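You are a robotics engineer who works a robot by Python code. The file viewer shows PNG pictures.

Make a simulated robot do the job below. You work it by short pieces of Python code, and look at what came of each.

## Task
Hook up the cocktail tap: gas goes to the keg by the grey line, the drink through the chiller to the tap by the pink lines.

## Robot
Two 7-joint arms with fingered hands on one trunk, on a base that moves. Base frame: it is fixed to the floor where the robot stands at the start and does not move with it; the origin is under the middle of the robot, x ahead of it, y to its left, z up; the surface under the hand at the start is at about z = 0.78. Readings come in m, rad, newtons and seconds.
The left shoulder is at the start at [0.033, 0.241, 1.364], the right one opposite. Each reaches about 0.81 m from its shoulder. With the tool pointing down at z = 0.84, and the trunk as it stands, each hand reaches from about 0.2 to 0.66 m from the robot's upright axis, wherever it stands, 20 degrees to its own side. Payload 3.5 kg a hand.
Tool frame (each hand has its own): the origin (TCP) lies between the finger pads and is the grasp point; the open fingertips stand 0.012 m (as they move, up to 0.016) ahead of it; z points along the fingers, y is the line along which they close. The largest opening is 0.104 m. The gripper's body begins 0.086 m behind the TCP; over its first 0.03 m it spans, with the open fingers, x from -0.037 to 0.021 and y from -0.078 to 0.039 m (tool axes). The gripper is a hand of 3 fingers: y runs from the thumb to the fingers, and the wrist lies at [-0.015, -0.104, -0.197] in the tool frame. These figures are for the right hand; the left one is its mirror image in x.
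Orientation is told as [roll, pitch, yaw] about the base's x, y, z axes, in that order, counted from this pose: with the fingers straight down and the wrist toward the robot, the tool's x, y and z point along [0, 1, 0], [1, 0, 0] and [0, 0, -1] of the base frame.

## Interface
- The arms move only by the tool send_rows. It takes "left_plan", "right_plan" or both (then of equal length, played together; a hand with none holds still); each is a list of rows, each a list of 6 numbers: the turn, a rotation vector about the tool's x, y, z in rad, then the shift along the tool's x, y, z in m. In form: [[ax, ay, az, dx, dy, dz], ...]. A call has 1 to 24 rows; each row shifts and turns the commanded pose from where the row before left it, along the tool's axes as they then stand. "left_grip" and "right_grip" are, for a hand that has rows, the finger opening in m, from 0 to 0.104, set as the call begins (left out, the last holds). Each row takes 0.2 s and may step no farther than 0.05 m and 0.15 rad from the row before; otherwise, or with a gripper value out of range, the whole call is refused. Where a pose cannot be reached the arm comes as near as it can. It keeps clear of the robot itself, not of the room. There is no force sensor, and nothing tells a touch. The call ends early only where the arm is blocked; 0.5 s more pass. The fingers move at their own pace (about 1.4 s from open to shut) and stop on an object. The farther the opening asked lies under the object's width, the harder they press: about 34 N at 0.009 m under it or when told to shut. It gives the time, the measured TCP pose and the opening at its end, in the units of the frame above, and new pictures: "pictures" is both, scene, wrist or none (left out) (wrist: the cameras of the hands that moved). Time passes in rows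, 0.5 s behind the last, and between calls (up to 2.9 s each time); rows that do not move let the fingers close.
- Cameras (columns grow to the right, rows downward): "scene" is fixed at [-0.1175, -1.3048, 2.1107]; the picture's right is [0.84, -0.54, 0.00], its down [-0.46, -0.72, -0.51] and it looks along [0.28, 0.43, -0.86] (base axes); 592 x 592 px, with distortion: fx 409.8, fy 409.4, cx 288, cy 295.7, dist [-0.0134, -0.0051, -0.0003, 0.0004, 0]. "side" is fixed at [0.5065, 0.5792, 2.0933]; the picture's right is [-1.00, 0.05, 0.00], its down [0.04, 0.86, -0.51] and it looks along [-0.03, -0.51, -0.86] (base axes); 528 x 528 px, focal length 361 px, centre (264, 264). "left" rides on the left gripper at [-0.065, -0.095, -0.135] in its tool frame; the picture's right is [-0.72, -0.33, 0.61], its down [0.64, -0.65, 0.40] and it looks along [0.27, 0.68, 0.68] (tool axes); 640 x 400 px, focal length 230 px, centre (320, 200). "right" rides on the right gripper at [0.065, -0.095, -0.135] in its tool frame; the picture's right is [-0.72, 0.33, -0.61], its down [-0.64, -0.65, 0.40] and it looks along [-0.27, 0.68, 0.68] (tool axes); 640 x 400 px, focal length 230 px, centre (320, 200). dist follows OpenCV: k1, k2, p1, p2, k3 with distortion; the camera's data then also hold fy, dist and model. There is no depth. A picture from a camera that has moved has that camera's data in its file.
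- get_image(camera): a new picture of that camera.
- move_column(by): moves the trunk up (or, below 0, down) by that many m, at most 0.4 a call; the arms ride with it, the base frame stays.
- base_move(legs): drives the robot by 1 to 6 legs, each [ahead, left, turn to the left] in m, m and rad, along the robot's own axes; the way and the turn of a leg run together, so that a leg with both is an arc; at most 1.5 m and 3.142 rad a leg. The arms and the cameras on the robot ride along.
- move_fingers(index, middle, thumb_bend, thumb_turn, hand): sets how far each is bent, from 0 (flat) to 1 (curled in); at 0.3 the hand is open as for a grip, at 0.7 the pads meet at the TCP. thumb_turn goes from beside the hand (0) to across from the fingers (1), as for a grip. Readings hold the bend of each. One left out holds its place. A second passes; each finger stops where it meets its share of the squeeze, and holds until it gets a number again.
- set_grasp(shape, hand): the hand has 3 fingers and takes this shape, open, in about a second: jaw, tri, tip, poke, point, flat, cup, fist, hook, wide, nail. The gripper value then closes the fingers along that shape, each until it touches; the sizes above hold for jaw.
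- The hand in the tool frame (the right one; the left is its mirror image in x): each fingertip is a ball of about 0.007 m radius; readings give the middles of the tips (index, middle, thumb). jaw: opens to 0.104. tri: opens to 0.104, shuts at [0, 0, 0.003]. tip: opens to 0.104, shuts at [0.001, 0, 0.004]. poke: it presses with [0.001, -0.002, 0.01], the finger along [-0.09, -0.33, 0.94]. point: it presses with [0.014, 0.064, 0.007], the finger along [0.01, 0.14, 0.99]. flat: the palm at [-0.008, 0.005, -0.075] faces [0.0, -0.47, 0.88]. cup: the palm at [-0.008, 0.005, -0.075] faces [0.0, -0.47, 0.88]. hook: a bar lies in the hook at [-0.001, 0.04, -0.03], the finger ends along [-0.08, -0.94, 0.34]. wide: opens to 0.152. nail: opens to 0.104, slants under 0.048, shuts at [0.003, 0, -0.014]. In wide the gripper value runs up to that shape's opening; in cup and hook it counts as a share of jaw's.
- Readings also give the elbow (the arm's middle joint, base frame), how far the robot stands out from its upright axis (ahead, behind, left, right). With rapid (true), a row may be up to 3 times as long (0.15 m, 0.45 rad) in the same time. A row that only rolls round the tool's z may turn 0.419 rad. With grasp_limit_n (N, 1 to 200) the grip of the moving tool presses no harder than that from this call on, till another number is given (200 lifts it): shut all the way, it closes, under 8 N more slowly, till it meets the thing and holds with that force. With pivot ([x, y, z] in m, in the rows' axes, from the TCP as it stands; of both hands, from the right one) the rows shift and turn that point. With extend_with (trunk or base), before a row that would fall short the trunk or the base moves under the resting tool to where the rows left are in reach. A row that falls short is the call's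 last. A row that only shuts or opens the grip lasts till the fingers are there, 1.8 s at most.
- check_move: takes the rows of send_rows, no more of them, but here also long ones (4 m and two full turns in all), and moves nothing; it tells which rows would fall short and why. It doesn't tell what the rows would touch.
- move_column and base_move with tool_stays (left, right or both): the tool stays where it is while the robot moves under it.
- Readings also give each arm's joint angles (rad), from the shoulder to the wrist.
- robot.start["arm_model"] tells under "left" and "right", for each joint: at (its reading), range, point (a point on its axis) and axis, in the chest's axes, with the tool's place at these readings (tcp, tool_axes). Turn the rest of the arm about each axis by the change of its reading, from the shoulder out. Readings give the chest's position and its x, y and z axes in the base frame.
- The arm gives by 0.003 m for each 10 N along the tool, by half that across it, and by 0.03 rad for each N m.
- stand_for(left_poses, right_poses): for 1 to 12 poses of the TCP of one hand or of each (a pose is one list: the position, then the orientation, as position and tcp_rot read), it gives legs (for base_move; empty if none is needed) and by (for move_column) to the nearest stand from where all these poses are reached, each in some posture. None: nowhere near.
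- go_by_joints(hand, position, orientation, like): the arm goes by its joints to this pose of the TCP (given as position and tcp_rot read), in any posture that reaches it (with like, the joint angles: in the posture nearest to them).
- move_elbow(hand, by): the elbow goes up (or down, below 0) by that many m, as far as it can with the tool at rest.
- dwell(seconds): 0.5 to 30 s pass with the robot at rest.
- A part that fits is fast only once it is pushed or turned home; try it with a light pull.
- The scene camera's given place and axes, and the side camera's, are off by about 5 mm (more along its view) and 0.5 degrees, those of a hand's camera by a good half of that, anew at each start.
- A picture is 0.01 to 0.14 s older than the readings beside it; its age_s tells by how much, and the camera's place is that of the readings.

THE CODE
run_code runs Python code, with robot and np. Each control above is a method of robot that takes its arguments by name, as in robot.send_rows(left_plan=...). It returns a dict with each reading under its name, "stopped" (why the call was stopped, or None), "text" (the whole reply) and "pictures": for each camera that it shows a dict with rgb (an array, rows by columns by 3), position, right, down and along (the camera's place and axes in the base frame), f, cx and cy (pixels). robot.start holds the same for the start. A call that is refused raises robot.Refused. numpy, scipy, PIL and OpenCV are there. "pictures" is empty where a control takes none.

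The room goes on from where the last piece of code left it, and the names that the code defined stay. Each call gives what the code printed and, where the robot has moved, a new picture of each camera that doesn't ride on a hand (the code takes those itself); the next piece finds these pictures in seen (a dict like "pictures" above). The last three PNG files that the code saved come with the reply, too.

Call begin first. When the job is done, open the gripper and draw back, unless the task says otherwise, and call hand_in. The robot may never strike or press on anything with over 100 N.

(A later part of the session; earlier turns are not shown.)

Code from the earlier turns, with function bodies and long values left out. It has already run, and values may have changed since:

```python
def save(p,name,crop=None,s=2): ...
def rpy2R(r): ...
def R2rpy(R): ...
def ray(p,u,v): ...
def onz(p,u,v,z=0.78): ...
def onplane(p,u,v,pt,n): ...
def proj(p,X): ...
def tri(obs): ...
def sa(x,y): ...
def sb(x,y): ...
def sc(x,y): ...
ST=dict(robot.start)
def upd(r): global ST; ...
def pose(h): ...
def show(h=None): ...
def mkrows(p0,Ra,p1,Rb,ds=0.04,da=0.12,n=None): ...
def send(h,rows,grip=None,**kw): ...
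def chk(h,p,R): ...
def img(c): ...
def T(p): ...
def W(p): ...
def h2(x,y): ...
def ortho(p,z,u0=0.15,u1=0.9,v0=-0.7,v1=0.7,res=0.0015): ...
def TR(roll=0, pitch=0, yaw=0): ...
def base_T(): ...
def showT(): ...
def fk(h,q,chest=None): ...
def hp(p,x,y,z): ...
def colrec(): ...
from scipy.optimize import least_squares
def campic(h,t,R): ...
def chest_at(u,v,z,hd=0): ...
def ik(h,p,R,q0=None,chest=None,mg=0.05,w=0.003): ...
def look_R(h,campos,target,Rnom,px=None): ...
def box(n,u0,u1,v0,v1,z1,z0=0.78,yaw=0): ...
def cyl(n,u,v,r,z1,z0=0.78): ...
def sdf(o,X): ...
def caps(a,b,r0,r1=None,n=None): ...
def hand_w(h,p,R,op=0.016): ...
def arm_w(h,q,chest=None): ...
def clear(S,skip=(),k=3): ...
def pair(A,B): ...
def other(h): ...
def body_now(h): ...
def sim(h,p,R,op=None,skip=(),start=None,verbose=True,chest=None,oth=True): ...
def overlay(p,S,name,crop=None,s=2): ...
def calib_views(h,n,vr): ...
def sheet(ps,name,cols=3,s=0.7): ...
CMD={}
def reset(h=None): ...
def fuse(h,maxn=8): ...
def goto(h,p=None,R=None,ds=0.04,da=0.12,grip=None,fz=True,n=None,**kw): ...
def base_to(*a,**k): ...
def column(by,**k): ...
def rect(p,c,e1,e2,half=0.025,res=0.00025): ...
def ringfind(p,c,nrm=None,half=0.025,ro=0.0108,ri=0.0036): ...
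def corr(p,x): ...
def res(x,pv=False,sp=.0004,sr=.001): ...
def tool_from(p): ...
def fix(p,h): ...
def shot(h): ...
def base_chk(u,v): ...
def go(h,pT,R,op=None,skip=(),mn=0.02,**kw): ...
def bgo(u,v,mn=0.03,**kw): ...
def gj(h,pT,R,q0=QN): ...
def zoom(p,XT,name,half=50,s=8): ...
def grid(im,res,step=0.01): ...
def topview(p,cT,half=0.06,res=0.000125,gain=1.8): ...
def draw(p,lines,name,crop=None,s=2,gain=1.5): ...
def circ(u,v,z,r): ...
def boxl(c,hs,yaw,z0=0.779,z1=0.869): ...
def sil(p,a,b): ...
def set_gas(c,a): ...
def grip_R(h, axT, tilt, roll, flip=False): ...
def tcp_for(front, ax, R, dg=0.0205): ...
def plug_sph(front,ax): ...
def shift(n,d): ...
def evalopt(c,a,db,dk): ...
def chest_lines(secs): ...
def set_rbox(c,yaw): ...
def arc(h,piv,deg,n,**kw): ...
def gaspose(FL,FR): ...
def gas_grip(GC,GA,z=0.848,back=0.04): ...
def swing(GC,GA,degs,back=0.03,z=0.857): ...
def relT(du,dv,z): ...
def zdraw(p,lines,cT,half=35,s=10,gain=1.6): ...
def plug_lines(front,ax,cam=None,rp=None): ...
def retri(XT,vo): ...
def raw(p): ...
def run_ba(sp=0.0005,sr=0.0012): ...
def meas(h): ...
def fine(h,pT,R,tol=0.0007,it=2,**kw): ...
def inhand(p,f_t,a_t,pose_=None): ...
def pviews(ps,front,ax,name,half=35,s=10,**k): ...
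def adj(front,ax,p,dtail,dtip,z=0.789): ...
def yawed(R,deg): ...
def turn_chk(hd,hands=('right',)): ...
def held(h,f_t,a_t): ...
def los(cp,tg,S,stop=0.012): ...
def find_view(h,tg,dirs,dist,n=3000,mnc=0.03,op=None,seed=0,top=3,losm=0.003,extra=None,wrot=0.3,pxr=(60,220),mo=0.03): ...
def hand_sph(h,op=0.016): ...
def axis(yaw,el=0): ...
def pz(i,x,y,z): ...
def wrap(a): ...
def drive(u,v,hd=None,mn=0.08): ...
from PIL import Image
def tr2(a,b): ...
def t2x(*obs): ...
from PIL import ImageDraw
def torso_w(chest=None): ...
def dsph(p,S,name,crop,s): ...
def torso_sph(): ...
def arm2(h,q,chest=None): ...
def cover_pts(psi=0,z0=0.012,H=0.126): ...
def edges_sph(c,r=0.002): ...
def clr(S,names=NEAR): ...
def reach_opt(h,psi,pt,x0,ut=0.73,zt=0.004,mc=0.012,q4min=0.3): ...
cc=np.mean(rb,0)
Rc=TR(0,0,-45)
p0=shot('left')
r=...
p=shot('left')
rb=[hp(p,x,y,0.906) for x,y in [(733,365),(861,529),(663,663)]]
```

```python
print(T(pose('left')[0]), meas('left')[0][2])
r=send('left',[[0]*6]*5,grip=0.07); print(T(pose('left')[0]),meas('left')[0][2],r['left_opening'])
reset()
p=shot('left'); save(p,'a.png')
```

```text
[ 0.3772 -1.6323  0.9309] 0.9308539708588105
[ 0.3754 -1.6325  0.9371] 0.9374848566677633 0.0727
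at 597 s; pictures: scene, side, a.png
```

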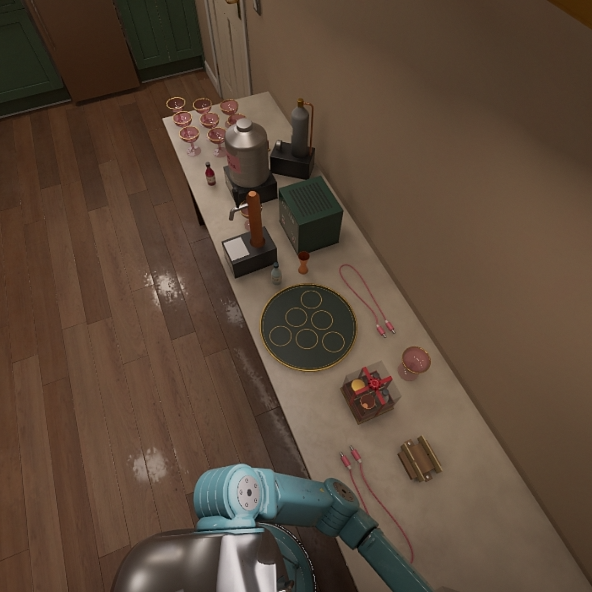

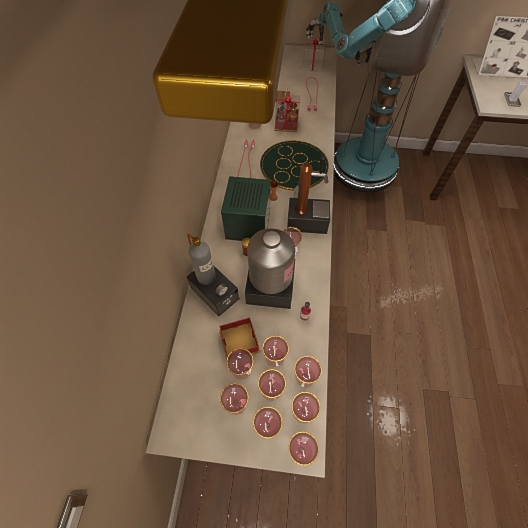

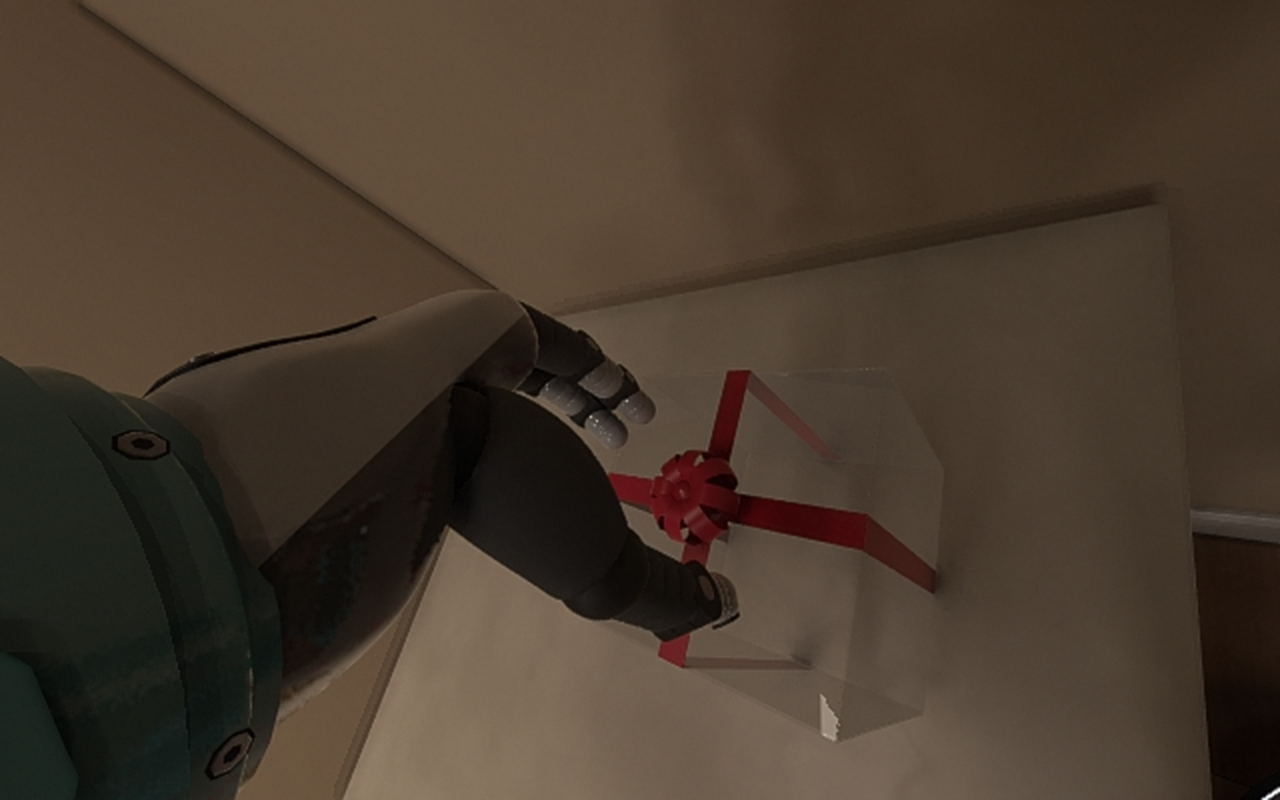

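```python
goto('left',W([0.372,-1.636,1.0]),Rc,grip=0.016)
go('left',relT(0.45,0.15,1.05),TR(0,-15,-30))
drive(-0.2,-1.35,mn=0.02)
drive(-0.2,-0.85,0,mn=0.03)
go('right',relT(0.30,-0.22,0.92),TR(0,-10,10))
go('right',relT(0.43,-0.2,1.0),TR(0,-15,10))
drive(-0.16,-0.72,0,mn=0.03)
robot.dwell(seconds=0.5)
TRAY=[shot('left'),shot('right')]
save(TRAY[0],'a.png'); save(TRAY[1],'b.png'); showT()
```

```text
left T [ 0.3716 -1.6374  1.0031] err mm [-0.4 -1.4  3.1] fk [-1.9 -2.4  2.5] rot [-2. -1.  2.] open 0.0261
sim left ikerr 0.0000 [(0.0738, 'h:bow'), (0.0926, 'h:cover'), (0.2024, 'a:gift'), (0.2036, 'a:bow')] other 0.295 q [ 0.46  0.54 -0.59  2.31  0.22 -1.5   0.66]
left T [ 0.3884 -1.4367  1.0484] err mm [ 0.2 -1.8 -1.6] fk [ 0.8 -2.5 -1.3] rot [-5.  1.  0.] open 0.0141
base path (0.0809, 'wallS')
None
base [-0.2024 -1.3478] -19.194086136882575
base path (0.1554, 'wallS')
None
turn (0.1339, 'table')
None
base [-0.2054 -0.8464] 0.5729577951308238
sim right ikerr 0.0000 [(0.1287, 'h:table'), (0.1586, 'h:apron'), (0.2431, 'a:table'), (0.2772, 'a:apron')] other 0.282 q [-0.55  0.38 -0.11  2.48  0.07 -1.    0.24]
right T [ 0.0978 -1.0644  0.9191] err mm [ 0.9 -1.1 -0.9] fk [-0.   0.2 -0.7] rot [5. 0. 3.] open 0.0148
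sim right ikerr 0.0000 [(0.1664, 'h:table'), (0.1839, 'h:gift'), (0.2022, 'h:apron'), (0.3043, 'a:table')] other 0.210 q [ 0.03  0.32 -0.18  2.35  0.16 -1.33  0.23]
right T [ 0.2272 -1.0414  0.9987] err mm [ 0.7  0.7 -1.3] fk [-0.2  0.7 -1.4] rot [3. 2. 1.] open 0.0148
base path (0.1227, 'spout')
None
base [-0.1572 -0.7275] 0.05729577951308237
left T [ 0.3006 -0.5844  1.0482] rpy [ -0.3 -15.  -10.3] open 0.0141 q [0.49, 0.571, -0.637, 2.304, 0.218, -1.482, 0.709] elb [ 0.0158 -0.3421  1.076 ]
right T [ 0.2731 -0.9228  0.9996] rpy [  0.1 -15.    9.8] open 0.0148 q [0.03, 0.318, -0.19, 2.34, 0.162, -1.326, 0.229] elb [-0.0943 -1.057   1.0152]
base (array([-0.1572, -0.7275]), 0.0010000000000000009) chest [-0.1346 -0.728   1.3072] t 611.0
at 612 s; pictures: scene, side, a.png, b.png
```

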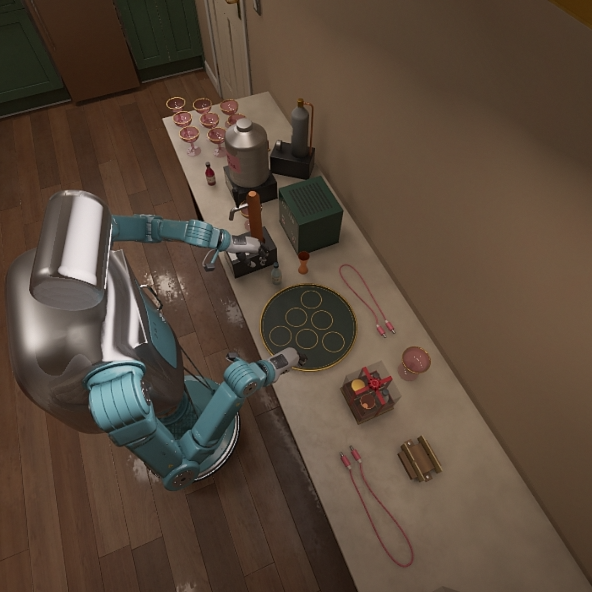

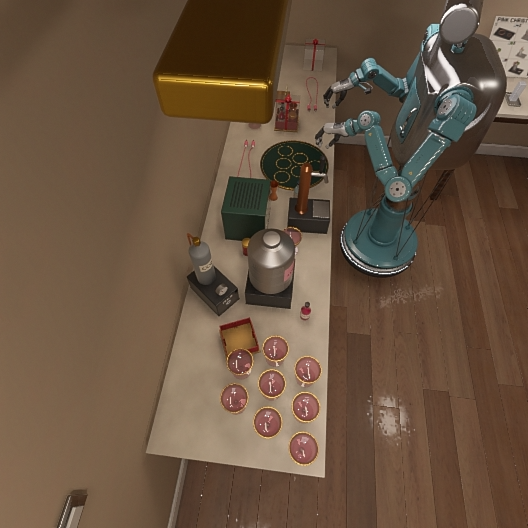

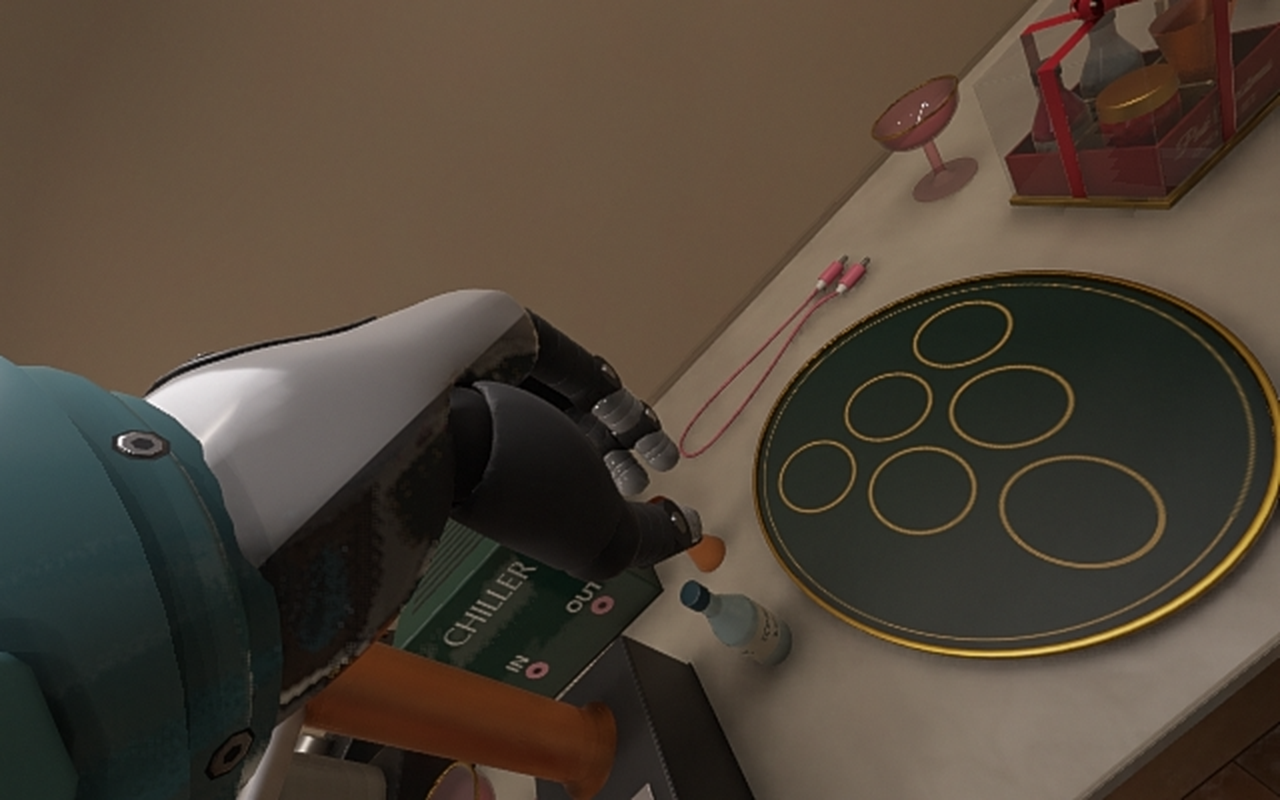

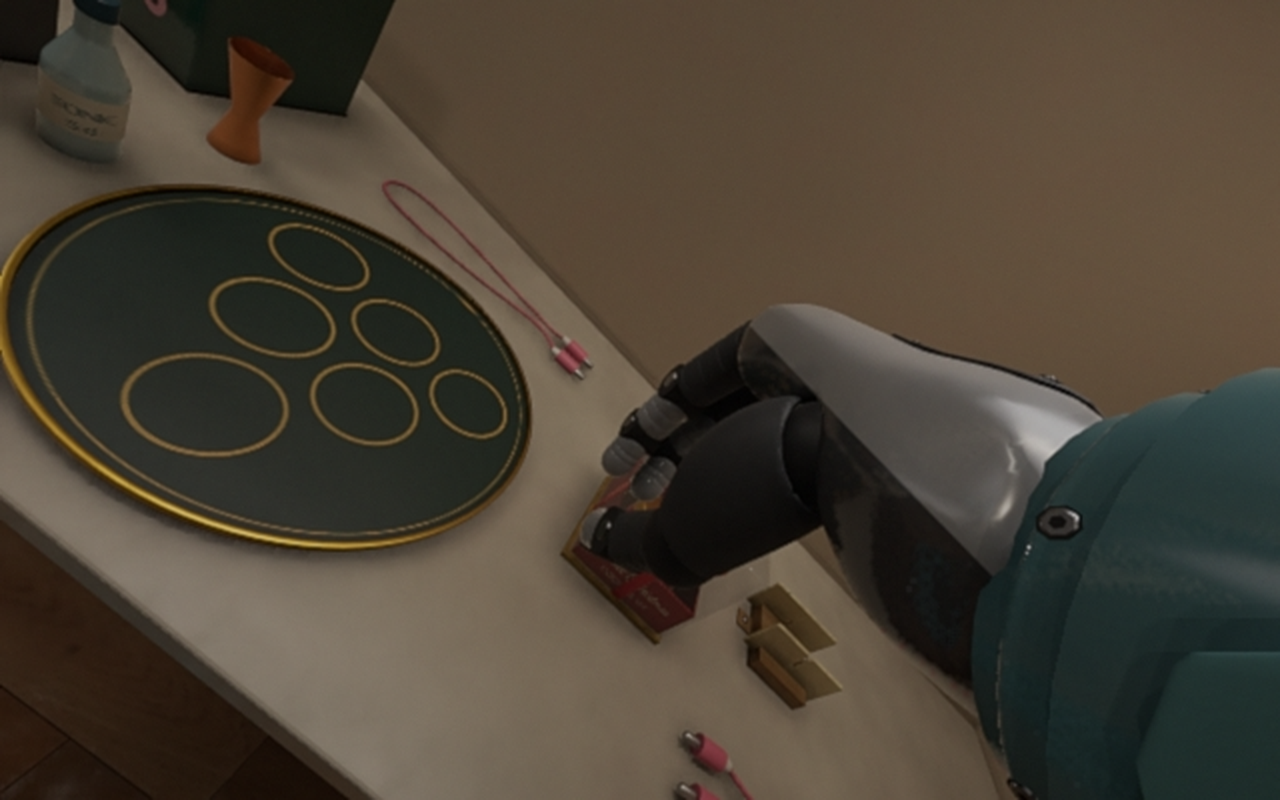

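```python
pL,pR=TRAY
for a,b in [((1080,508),(208,402)),((964,334),(468,402)),((818,475),(319,256))]:
    print(t2x((pL,*a),(pR,*b)))
rim=np.array([hp(pR,x,y,0.79) for x,y in [(2,300),(60,437),(170,512),(330,547),(470,515),(529,410),(440,270),(200,185),(70,212)]]+[hp(pL,x,y,0.79) for x,y in [(755,490),(850,625),(1000,655),(1200,590),(1270,390),(1050,272),(850,332)]])
s=least_squares(lambda c:np.hypot(*(rim[:,:2]-c[:2]).T)-c[2],[0.42,-0.72,0.18]); print(s.x,s.fun.round(3)); TRAY0=s.x.copy()
d=np.array([0.707,0.707,0]); c=np.array([TRAY0[0],TRAY0[1],0])
start=c-d*(TRAY0[2]+0.035)
Rp_=TR(0,0,45)
go('right',start+[0,0,0.86],Rp_,op=0.0)
goto('right',W(start+[0,0,0.7965]),Rp_,ds=0.015)
pa=shot('left')
print(ST['right_fingertips'])
p0=pose('right')[0]; cum=0
for i in range(12):
    st_=0.005 if i<3 else 0.002; cum+=st_
    r=send('right',[[0,0,0,0,st_,0]]); pr=T(pose('right')[0]-p0)@d
    print(round(cum,4),round(pr,4),r['right_fingertips'][0][1],r['right_fingertips'][1][1])
    if cum-pr>0.0035: break
pb=shot('left'); sheet([pa,pb],'a.png',cols=2,s=1.3)
```

```text
(array([ 0.3096, -0.7324,  0.788 ]), [array([-0.5, -0.5]), array([-0.7,  0.3])])
(array([ 0.4688, -0.8237,  0.7878]), [array([-0.6, -0.8]), array([-0.8,  0.5])])
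(array([ 0.4693, -0.6399,  0.7879]), [array([-0.3, -0.4]), array([-0.5,  0.2])])
[ 0.4186 -0.7309  0.1715] [-0.003 -0.001  0.001  0.001  0.001  0.002  0.004  0.001 -0.003  0.     0.003  0.     0.    -0.    -0.001 -0.007]
sim right ikerr 0.0000 [(0.0615, 'h:tray'), (0.0686, 'h:table'), (0.0986, 'h:apron'), (0.1329, 'h:gift')] other 0.221 q [ 0.22  0.42 -0.42  1.79  0.65 -1.13 -0.33]
right T [ 0.2734 -0.8782  0.8589] err mm [ 0.8 -1.2 -1.1] fk [ 0.1 -0.9 -0.8] rot [-4. -4.  2.] open 0.0
right T [ 0.2722 -0.8762  0.7978] err mm [-0.4  0.7  1.3] fk [-1.8  0.6  0.2] rot [ 1.  7. -0.] open 0.0
[[0.0055, 0.0039, 0.0041], [-0.0103, 0.0035, 0.0045], [-0.0004, -0.0051, 0.0035]]
0.005 0.0038 0.0039 0.0035
0.01 0.0107 0.0039 0.0035
0.015 0.0168 0.0039 0.0035
0.017 0.0173 0.0039 0.0035
0.019 0.0186 0.0039 0.0035
0.021 0.0214 0.0039 0.0025
0.023 0.0223 0.0039 0.0011
0.025 0.023 0.0039 0.0011
0.027 0.026 0.0019 0.0003
0.029 0.0253 0.0021 0.0003
at 620 s; pictures: scene, side, a.png
```

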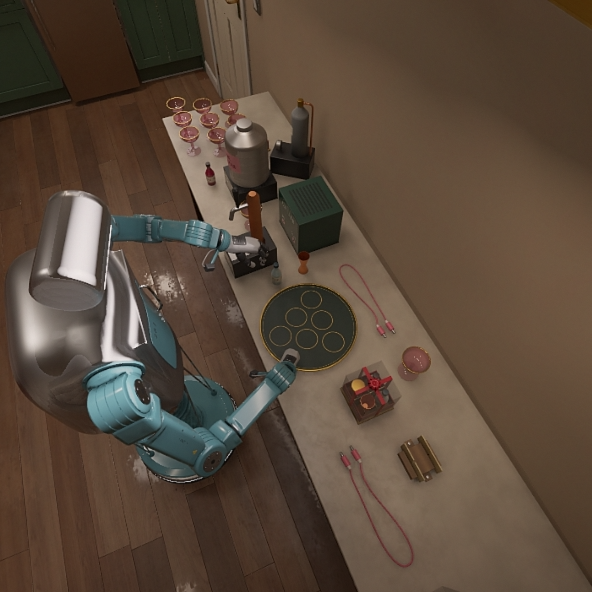

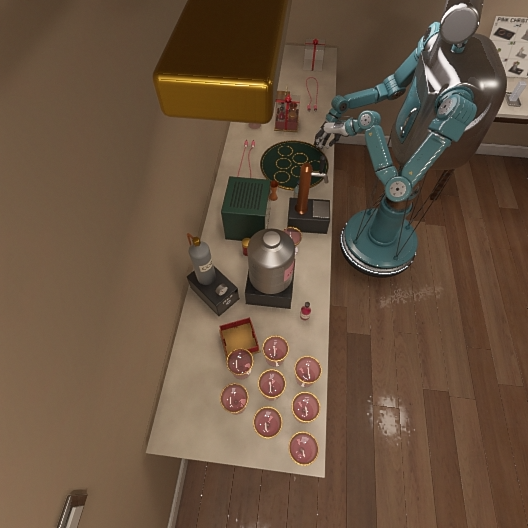

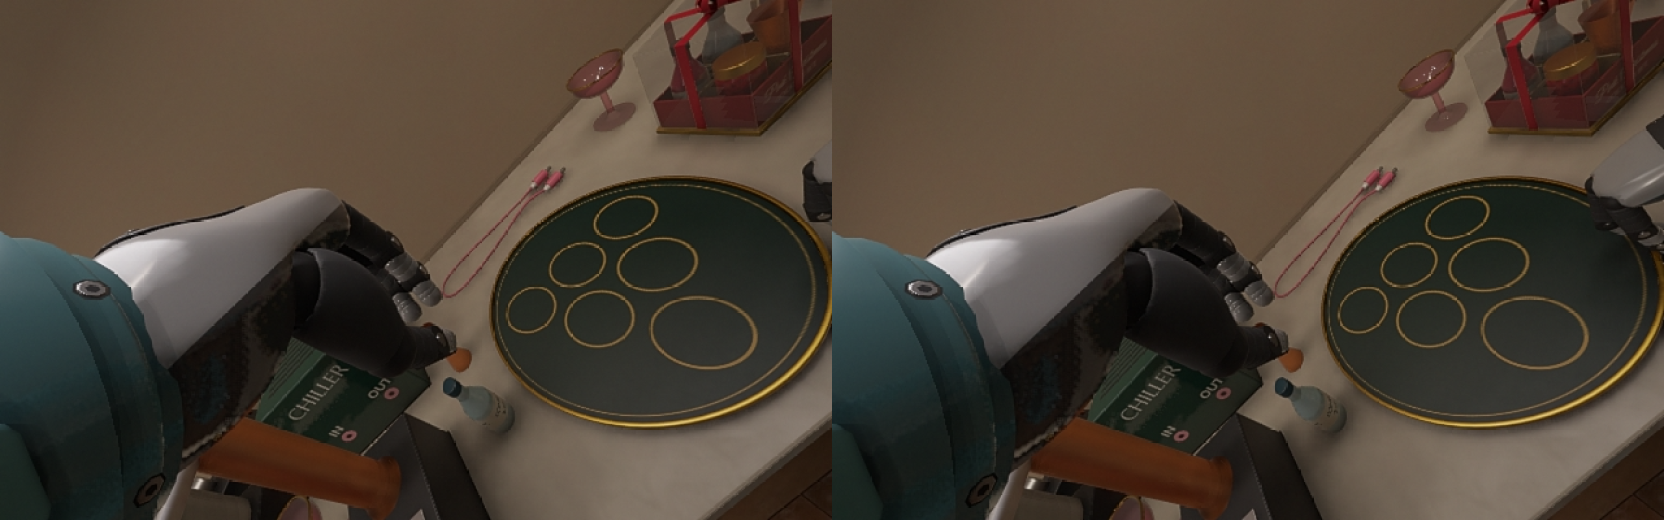

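```python
import cv2
def shift(pa,pb,b):
    A=pa['rgb'][b[1]:b[3],b[0]:b[2]].astype(np.float32).mean(2); B=pb['rgb'][b[1]:b[3],b[0]:b[2]].astype(np.float32).mean(2)
    return cv2.phaseCorrelate(A,B,cv2.createHanningWindow(A.shape[::-1],cv2.CV_32F))
print(shift(pa,pb,(385,150,590,300)), shift(pa,pb,(430,20,560,110)))
print(T(pose('right')[0]),ST['right_tcp_rot'])
r=send('right',[[0,0,0,0,-0.012,0]]); print(T(pose('right')[0]),r['right_fingertips']); reset()
```

```text
((-0.2764572642413725, 0.020956388667599413), 0.9363044130066295) ((0.16548882309261614, 0.17962610538696566), 1.026049860259633)
[ 0.2902 -0.8585  0.7966] [0.003, 0.008, 0.616]
[ 0.2843 -0.862   0.7957] [[0.0063, 0.0038, 0.0038], [-0.0119, 0.0022, 0.0027], [-0.0013, -0.0051, 0.0042]]
at 621 s; pictures: scene, side
```

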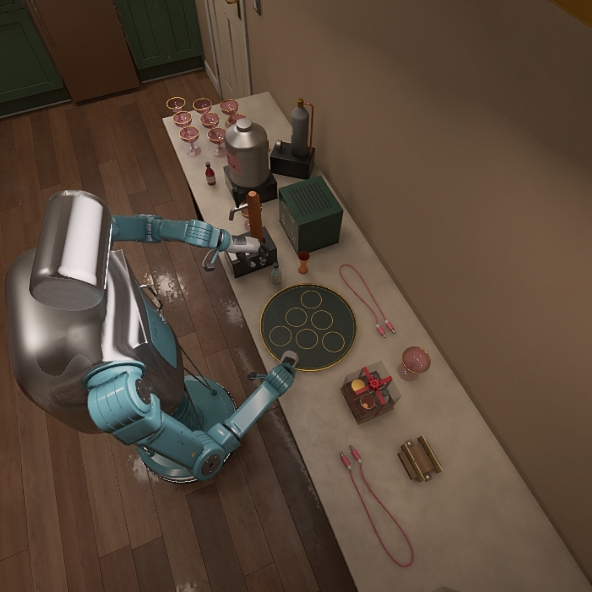

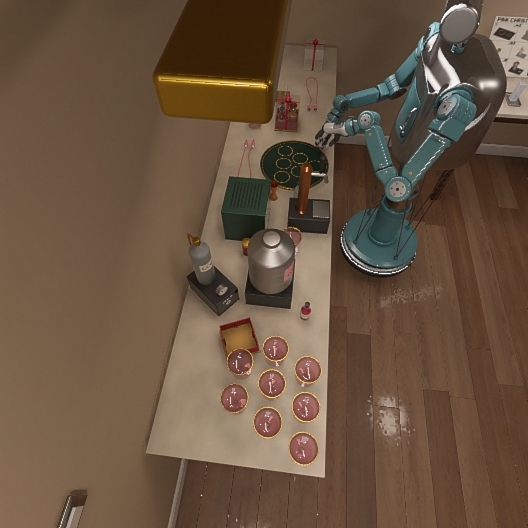

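```python
goto('right',CMD['right'][0]+[0,0,0.08]-W([0.02,0.02,0]))
pc=shot('left')
for b in [(385,180,480,290),(480,200,590,300),(450,145,560,215),(430,20,560,110),(335,280,400,340)]:
    print(b,np.round(shift(pa,pb,b)[0],2),np.round(shift(pa,pc,b)[0],2))
```

```text
right T [ 0.2668 -0.884   0.8741] err mm [ 2.4 -2.  -1.6] fk [ 1.7 -2.4  0.4] rot [-0. -3. -2.] open 0.0
(385, 180, 480, 290) [-0.1   0.01] [-0.01 -0.02]
(480, 200, 590, 300) [-0.46  0.04] [-0.12 -0.01]
(450, 145, 560, 215) [-0.44  0.15] [-0.13 -0.  ]
(430, 20, 560, 110) [0.17 0.18] [0.31 0.04]
(335, 280, 400, 340) [-0.19  0.  ] [-0.07 -0.02]
at 622 s; pictures: scene, side
```

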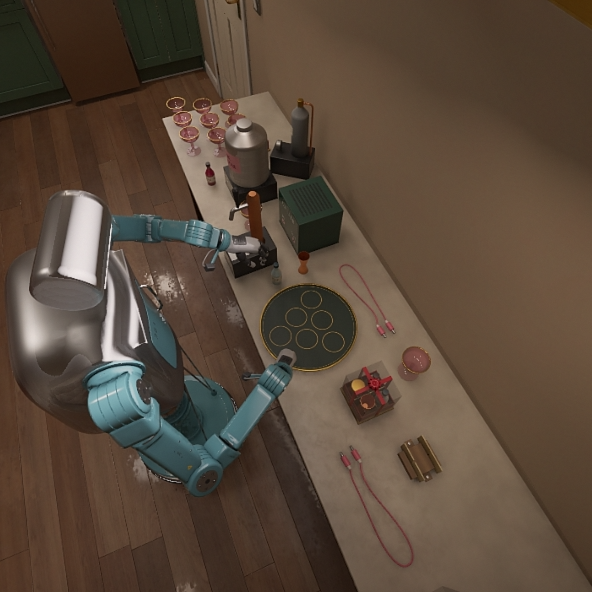

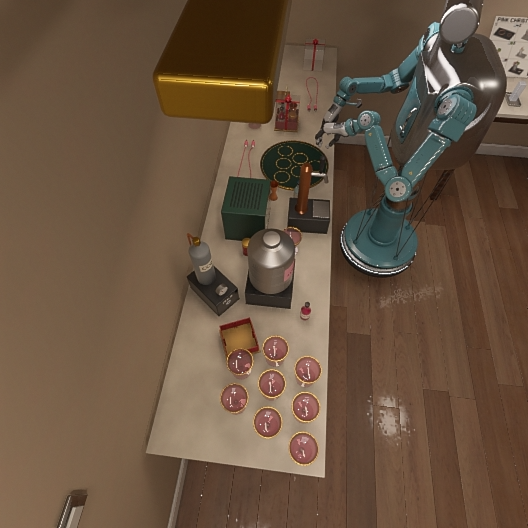

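```python
go('right',relT(0.45,-0.2,1.05),TR(0,-20,5))
go('left',relT(0.45,0.2,1.05),TR(0,-20,-5))
drive(-0.38,-0.72)
drive(-0.38,0.45,0)
drive(-0.26,0.50,0)
robot.dwell(seconds=0.5)
GL=[shot('left'),shot('right')]
save(GL[0],'a.png'); save(GL[1],'b.png'); showT()
```

```text
sim right ikerr 0.0000 [(0.1056, 'h:tray'), (0.1116, 'h:table'), (0.1332, 'h:gift'), (0.1989, 'a:gift')] other 0.194 q [ 0.14  0.28 -0.2   2.39  0.08 -1.42  0.28]
right T [ 0.2915 -0.9307  1.0524] err mm [-1.7 -4.1  2.4] fk [-1.8 -3.4  3.4] rot [ 8. -5.  0.] open 0.0
sim left ikerr 0.0000 [(0.0925, 'h:spout'), (0.0997, 'a:spout'), (0.1134, 'h:tower'), (0.1666, 'a:tower')] other 0.222 q [ 0.32  0.73 -0.51  2.39  0.15 -1.36  0.79]
left T [ 0.2931 -0.5269  1.0494] err mm [ 0.3 -0.4 -0.6] fk [-0.3  0.3  0.2] rot [-2.  0. -4.] open 0.0141
base path (0.0924, 'spout')
None
base [-0.3839 -0.7221] 0.34377467707849424
base path (0.1709, 'spout')
None
turn (0.2339, 'g7')
None
base [-0.3802  0.4369] -0.05729577951308237
base path (0.1585, 'g2')
None
base [-0.2688  0.5006] -0.11459155902616475
left T [0.1828 0.7009 1.0491] rpy [ -0.1 -19.8  -5.3] open 0.0141 q [0.316, 0.731, -0.508, 2.393, 0.161, -1.353, 0.78] elb [-0.1412  0.9287  1.0874]
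right T [0.1815 0.2976 1.0518] rpy [  0.4 -20.3   5. ] open 0.0 q [0.138, 0.319, -0.197, 2.405, 0.105, -1.419, 0.316] elb [-0.1732  0.1691  1.0192]
base (array([-0.2688,  0.5006]), -0.0020000000000000018) chest [-0.2456  0.4998  1.3067] t 635.2
at 636 s; pictures: scene, side, a.png, b.png
```

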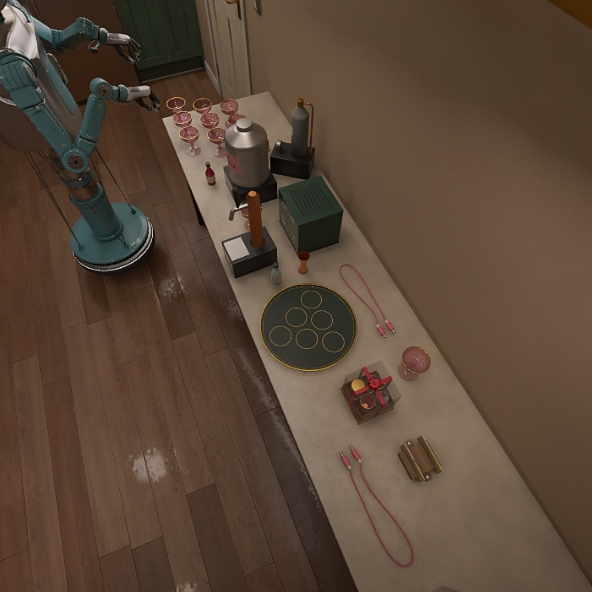

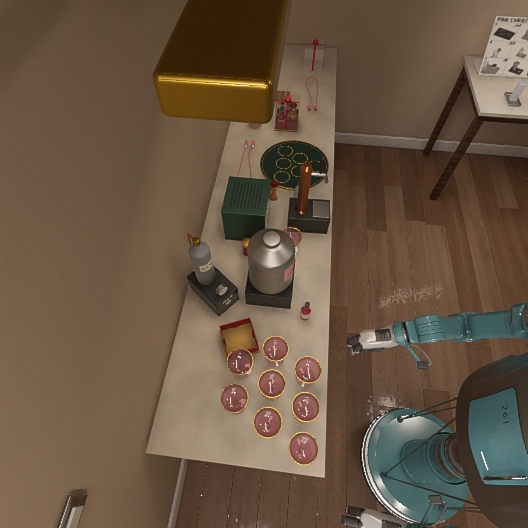

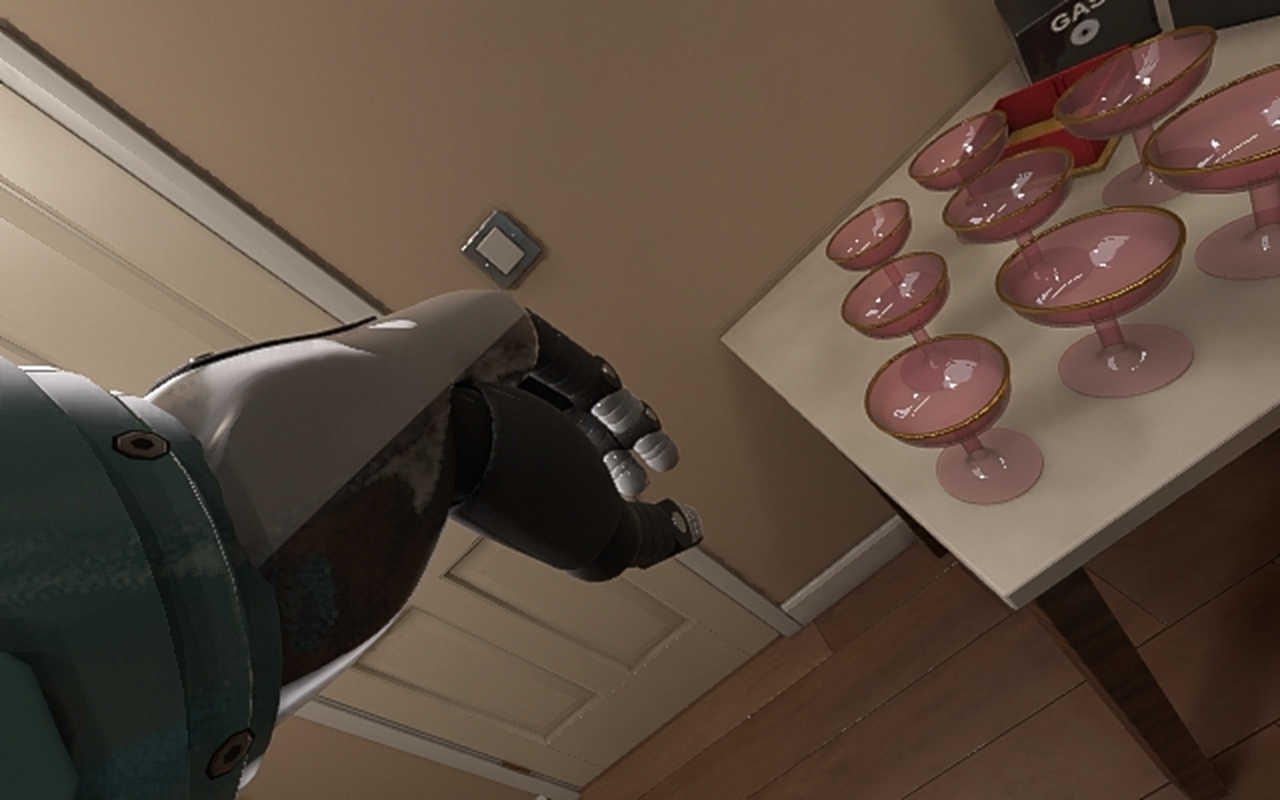

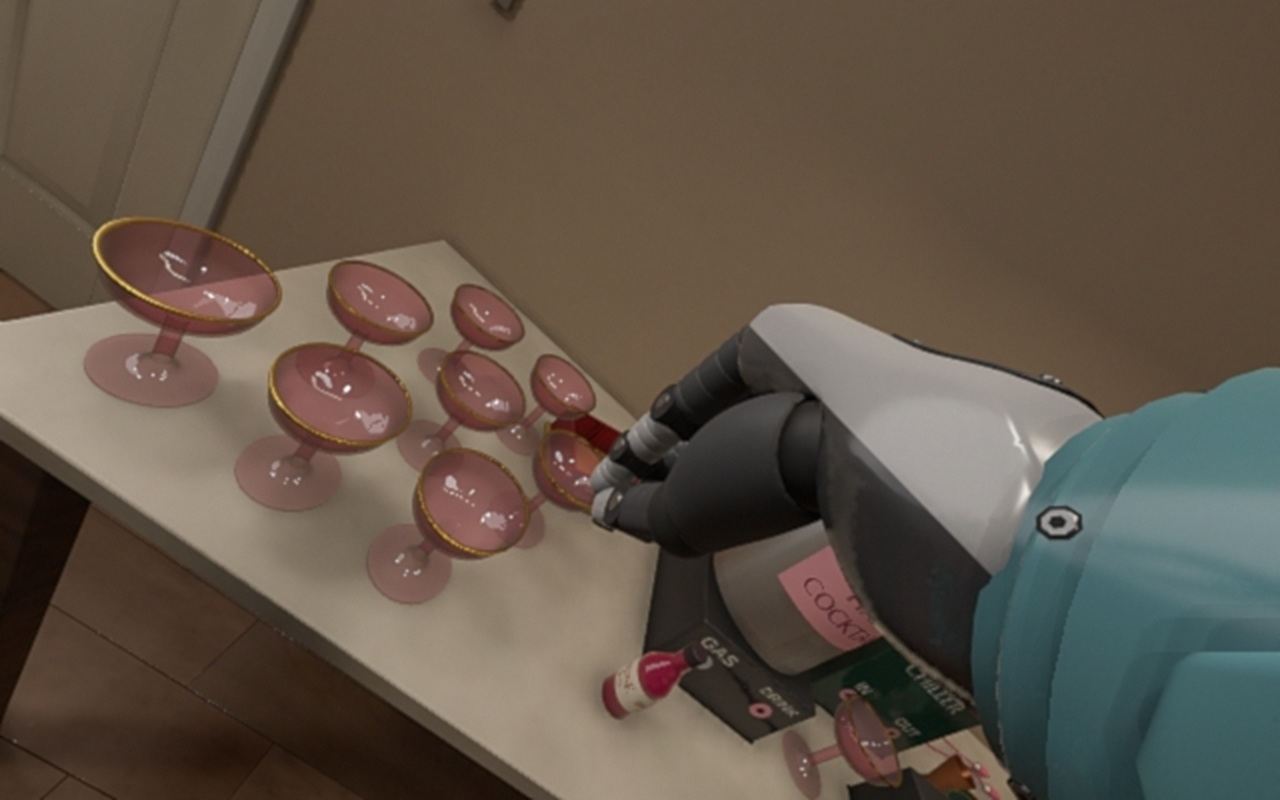

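```python
pL,pR=GL
def fitcirc(obs,x0,zfix=None):
    def f(x):
        z=x[3] if zfix is None else zfix
        return [np.hypot(*(hp(p,a,b,z)[:2]-x[:2]))-x[2] for p,pts in obs for a,b in pts]
    s=least_squares(f,x0); return s.x.round(4),np.abs(s.fun).max().round(4)
print('rim',fitcirc([(pL,[(867,402),(885,365),(920,343),(970,337),(1008,365),(995,407),(950,437),(910,442)]),(pR,[(95,247),(125,220),(190,226),(250,255),(279,295),(245,317),(190,316),(125,285)])],[0.3,0.55,0.045,0.895]))
print('foot',fitcirc([(pL,[(936,468),(955,494),(985,503),(1025,492),(1043,462),(1025,435)]),(pR,[(84,362),(105,390),(165,406),(205,396),(218,374),(200,349),(125,334)])],[0.3,0.55,0.04,0.78]))
print('rim g2',fitcirc([(pR,[(415,490),(455,450),(505,467),(527,510),(480,556),(432,535)])],[0.3,0.32,0.045,0.895],0.893))
print('corner',t2x((pL,721,339),(pR,443,241)),hp(pL,1003,597,0.78))
save(pL,'a.png',(420,150,540,265),9); save(pR,'b.png',(30,100,160,215),9)
```

```text
rim (array([0.2951, 0.5588, 0.0446, 0.8851]), np.float64(0.0033))
foot (array([0.2949, 0.5572, 0.0347, 0.7862]), np.float64(0.0016))
rim g2 (array([0.2859, 0.3241, 0.0445, 0.895 ]), np.float64(0.0016))
corner (array([0.7908, 0.6223, 0.7797]), [array([-0.1, -0.1]), array([-0.1,  0.1])]) [0.2171 0.6233 0.78  ]
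at 636 s; pictures: a.png, b.png
```

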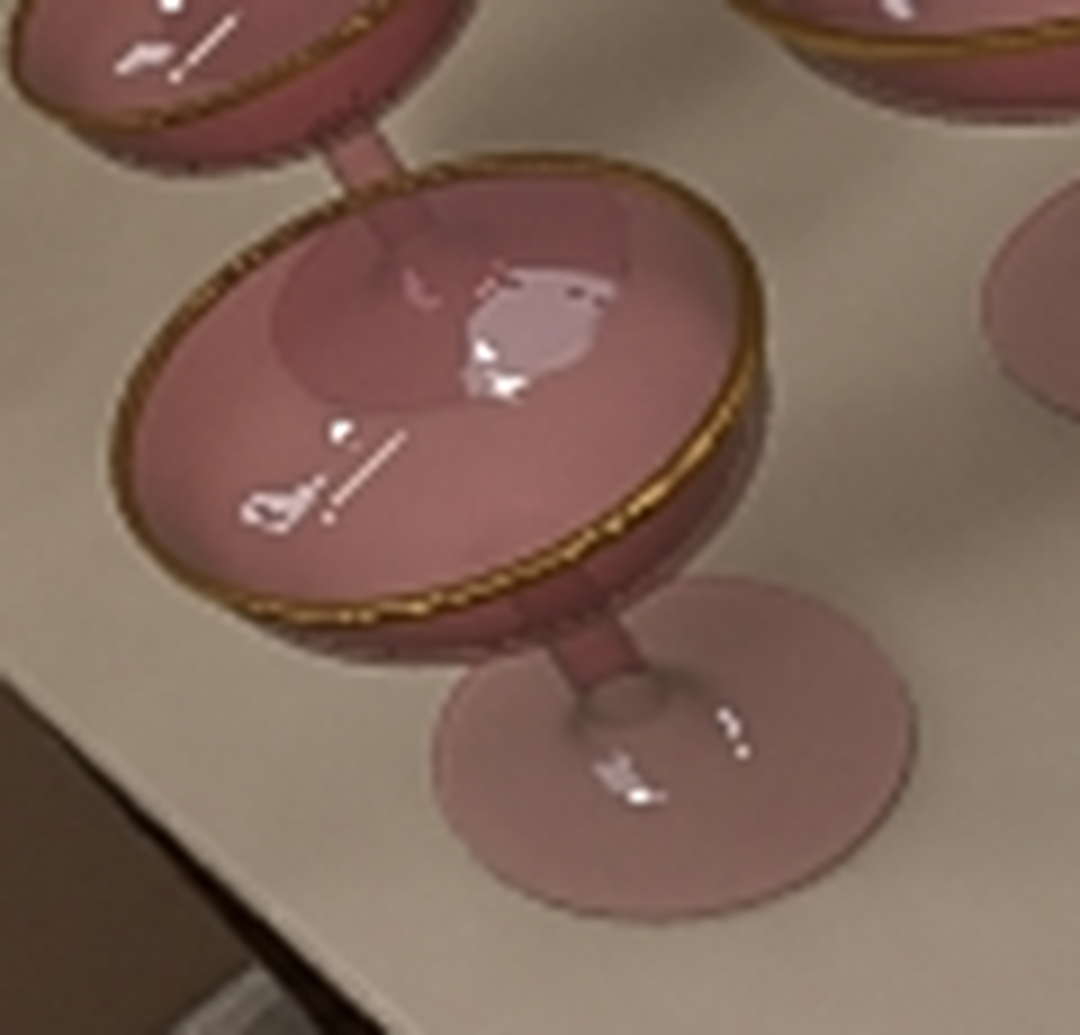

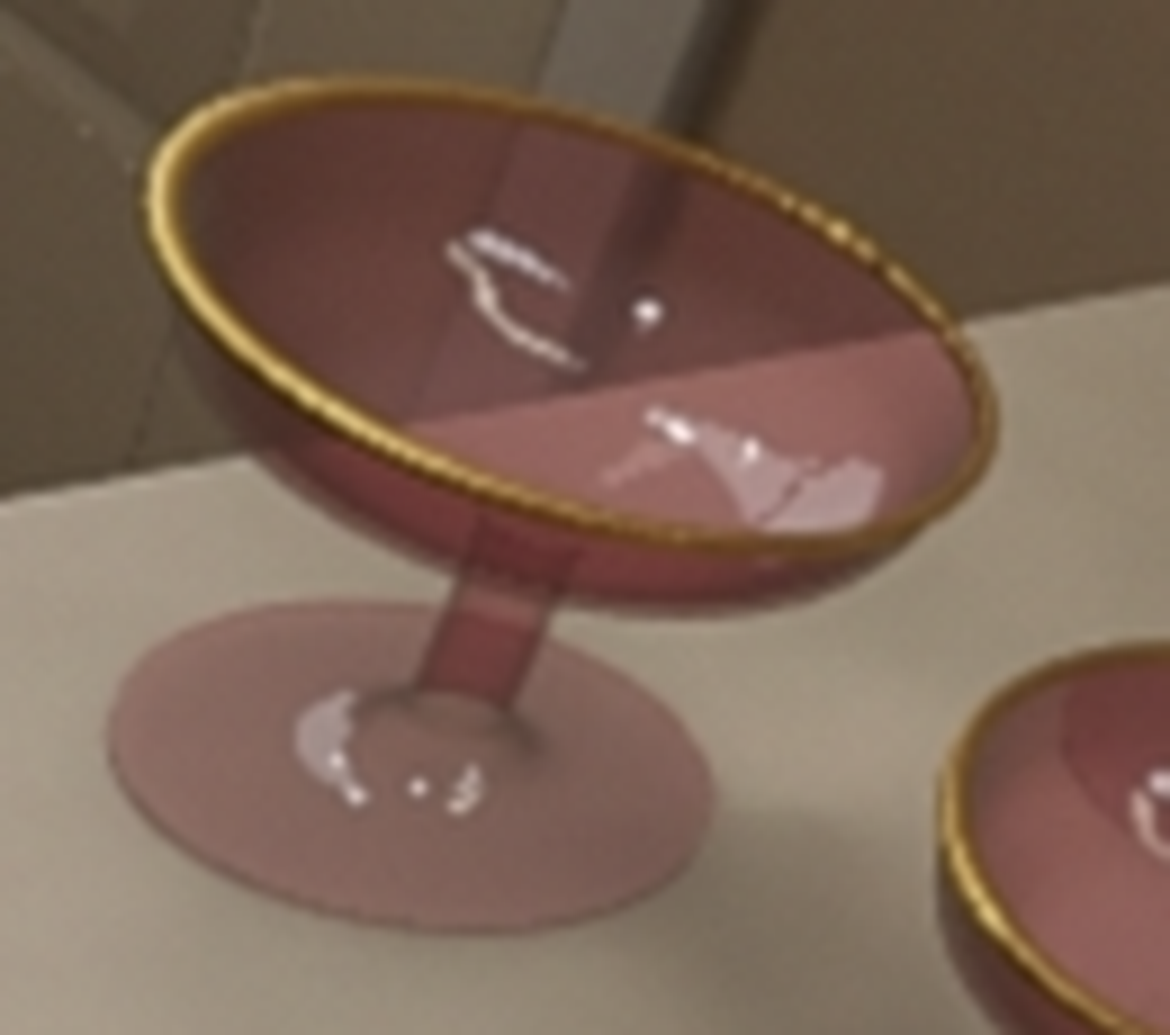

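```python
drive(-0.15,0.40,0)
Rg_=TR(0,0,0)
go('left',[0.295,0.558,0.96],Rg_,op=0.104)
robot.dwell(seconds=0.5)
pl=shot('left'); save(pl,'a.png'); print(ST['left_fingertips'])
def circ(c,r,n=40): return [W([c[0]+r*np.cos(a),c[1]+r*np.sin(a),c[2]]) for a in np.linspace(0,2*np.pi,n)]
def dl(p,curves,name,crop=None,s=2,col=(0,255,0)):
    crop=crop or (0,0,p['rgb'].shape[1],p['rgb'].shape[0])
    im=Image.fromarray(p['rgb']).crop(crop); im=im.resize((int(im.width*s),int(im.height*s)),Image.LANCZOS); d=ImageDraw.Draw(im)
    for cv in curves:
        for X in cv:
            if (np.array(X)-p['position'])@p['along']<=0.01: continue
            c=(proj(p,X)+0.5-crop[:2])*s; d.ellipse([c[0]-1,c[1]-1,c[0]+1,c[1]+1],fill=col)
    im.save(name)
dl(pl,[circ([0.295,0.558,0.885],0.0446),circ([0.295,0.558,0.783],0.035)],'a.png',(260,160,500,360),4.5)
```

```text
base path (0.1328, 'g7')
None
base [-0.1469  0.399 ] -0.34377467707849263
sim left ikerr 0.0000 [(0.0495, 'h:g7'), (0.06, 'h:g6'), (0.0896, 'h:g5'), (0.1711, 'a:g7')] other 0.198 q [ 0.43  0.5  -0.66  2.11  0.19 -1.57  0.78]
left T [0.2981 0.5572 0.9584] err mm [ 3.1 -0.8 -1.6] fk [ 4.6 -0.5 -2.4] rot [-1. -1. -3.] open 0.0992
[[-0.0069, 0.0587, 0.0033], [0.0109, 0.0592, 0.004], [0.0012, -0.0597, 0.001]]
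at 640 s; pictures: scene, side, a.png
```

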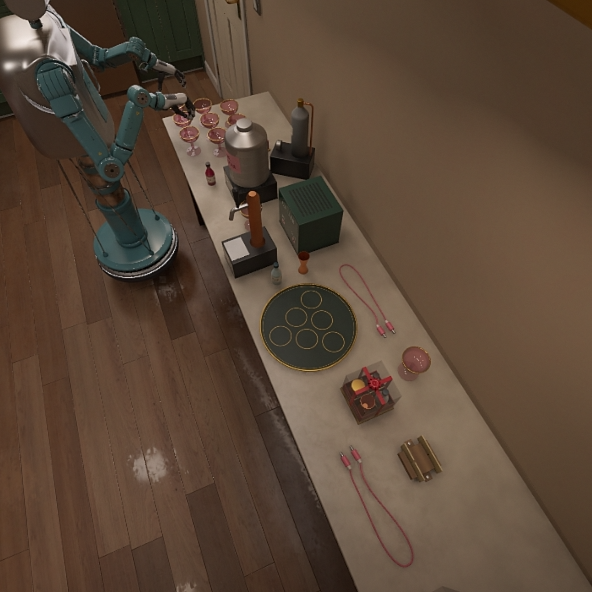

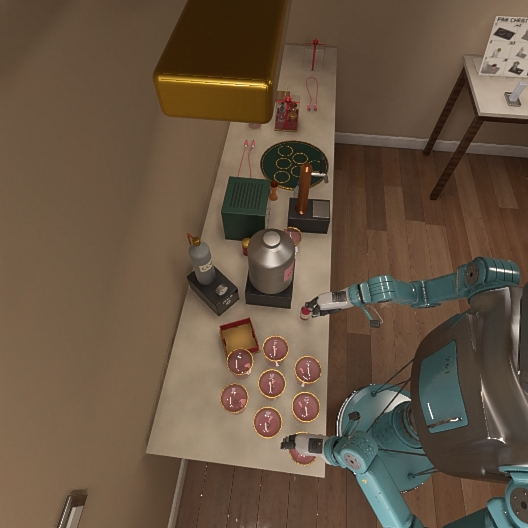

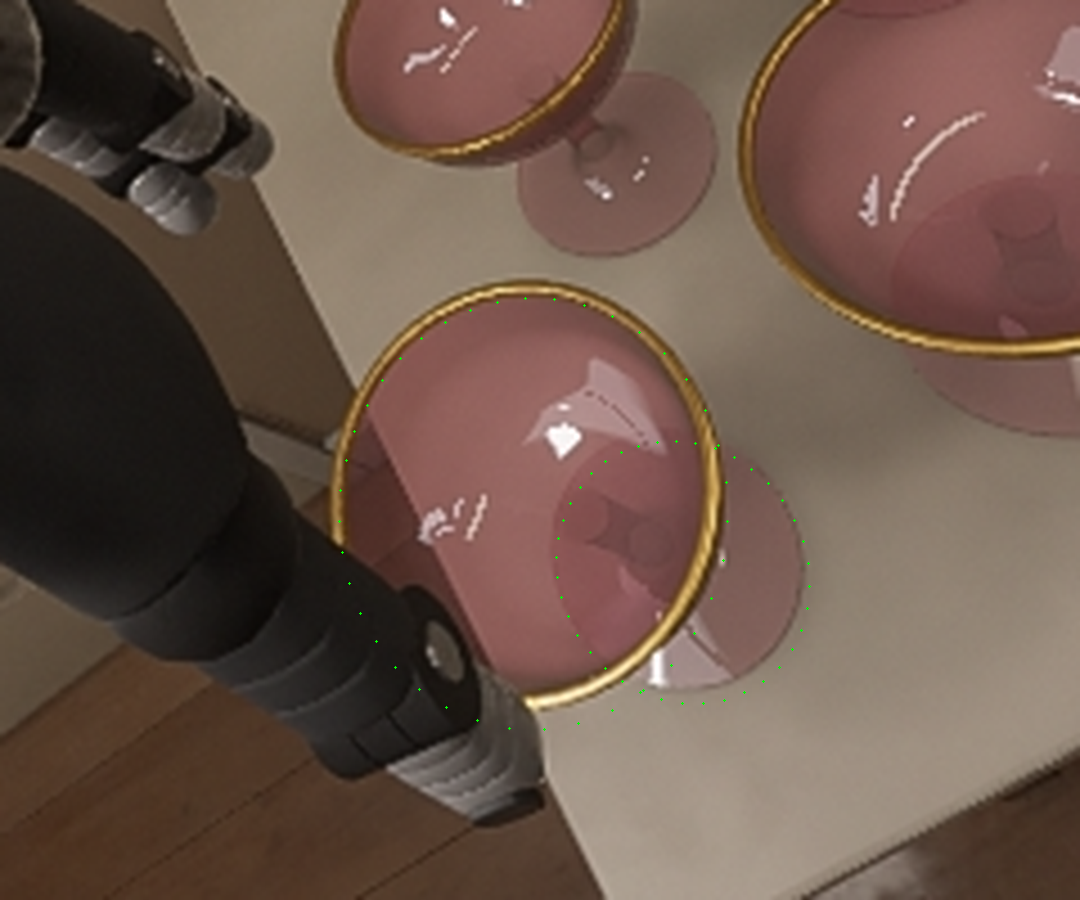

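```python
def cp2(x,y,crop,s): return (2*(x/s+crop[0]),2*(y/s+crop[1]))
cr=(260,160)
rim3=[cp2(x,y,cr,4.5) for x,y in [(338,500),(362,395),(430,320),(530,288),(630,317),(695,400),(714,490),(690,598),(620,675),(540,703)]]
ft3=[cp2(x,y,cr,4.5) for x,y in [(552,545),(580,470),(660,437),(760,477),(803,570),(775,650),(690,689)]]
rimL=[cp2(x,y,(420,150),9) for x,y in [(121,455),(200,305),(350,200),(550,160),(690,205),(755,320),(680,470),(520,572),(340,614),(190,580)]]
rimR=[cp2(x,y,(30,100),9) for x,y in [(160,195),(230,110),(380,88),(600,125),(820,225),(990,410),(920,520),(760,545),(520,495),(280,380)]]
print(fitcirc([(pl,rim3),(pL,rimL),(pR,rimR)],[0.3,0.55,0.045,0.885]))
print(fitcirc([(pl,rim3)],[0.3,0.55,0.045,0.885],0.885),fitcirc([(pl,ft3)],[0.3,0.55,0.035,0.783],0.782))
```

```text
(array([0.2975, 0.5577, 0.044 , 0.8844]), np.float64(0.0024))
(array([0.2985, 0.5572, 0.0439, 0.885 ]), np.float64(0.0004)) (array([0.298 , 0.5583, 0.0347, 0.783 ]), np.float64(0.0008))
at 640 s; pictures: none, as the robot has not moved
```

```python
G70=np.array([0.2983,0.5574,0.78])
fine('left',[G70[0],G70[1],0.91],Rg_)
goto('left',W([G70[0],G70[1],0.8805]),Rg_,ds=0.008)
r=send('left',[[0]*6]*7,grip=0.06,grasp_limit_n=6)
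print(r['left_opening'],r['left_fingertips'],T(pose('left')[0]))
pa=shot('left'); pra=shot('right')
z0=meas('left')[0][2]
r=send('left',[[0,0,0,0,0,-0.002]]*3); print(meas('left')[0][2]-z0,r['left_opening'],r['left_fingertips'])
pb=shot('left'); prb=shot('right'); sheet([pa,pb,pra,prb],'a.png',cols=2,s=1.3)
```

```text
left T [0.3008 0.5593 0.9086] err mm [ 2.5  1.9 -1.4] fk [ 3.4  1.1 -2. ] rot [-1. -1. -3.] open 0.0992
  fine err [-3.  -1.4  1.6] [-0.  0.  2.]
left T [0.298  0.5569 0.9117] err mm [-0.3 -0.5  1.7] fk [0.3 0.3 0.9] rot [ 1.  0. 10.] open 0.0992
  fine err [ 0.   0.1 -1. ] [-0.  0. -9.]
left T [0.2983 0.5585 0.9106] err mm [0.  1.1 0.6] fk [0.8 0.1 0.1] rot [ 0.  1. -1.] open 0.0992
left T [0.2961 0.5568 0.879 ] err mm [-2.2 -0.6 -1.5] fk [-1.6 -0.7 -1.2] rot [ 0.  1. -1.] open 0.0992
0.0853 [[-0.0067, 0.0519, 0.0042], [0.011, 0.0503, 0.0041], [0.0007, -0.047, 0.0033]] [0.2966 0.5569 0.8788]
0.004547249702677725 0.0856 [[-0.0067, 0.0519, 0.0042], [0.011, 0.0503, 0.0041], [0.0007, -0.047, 0.0033]]
at 647 s; pictures: scene, side, a.png
```

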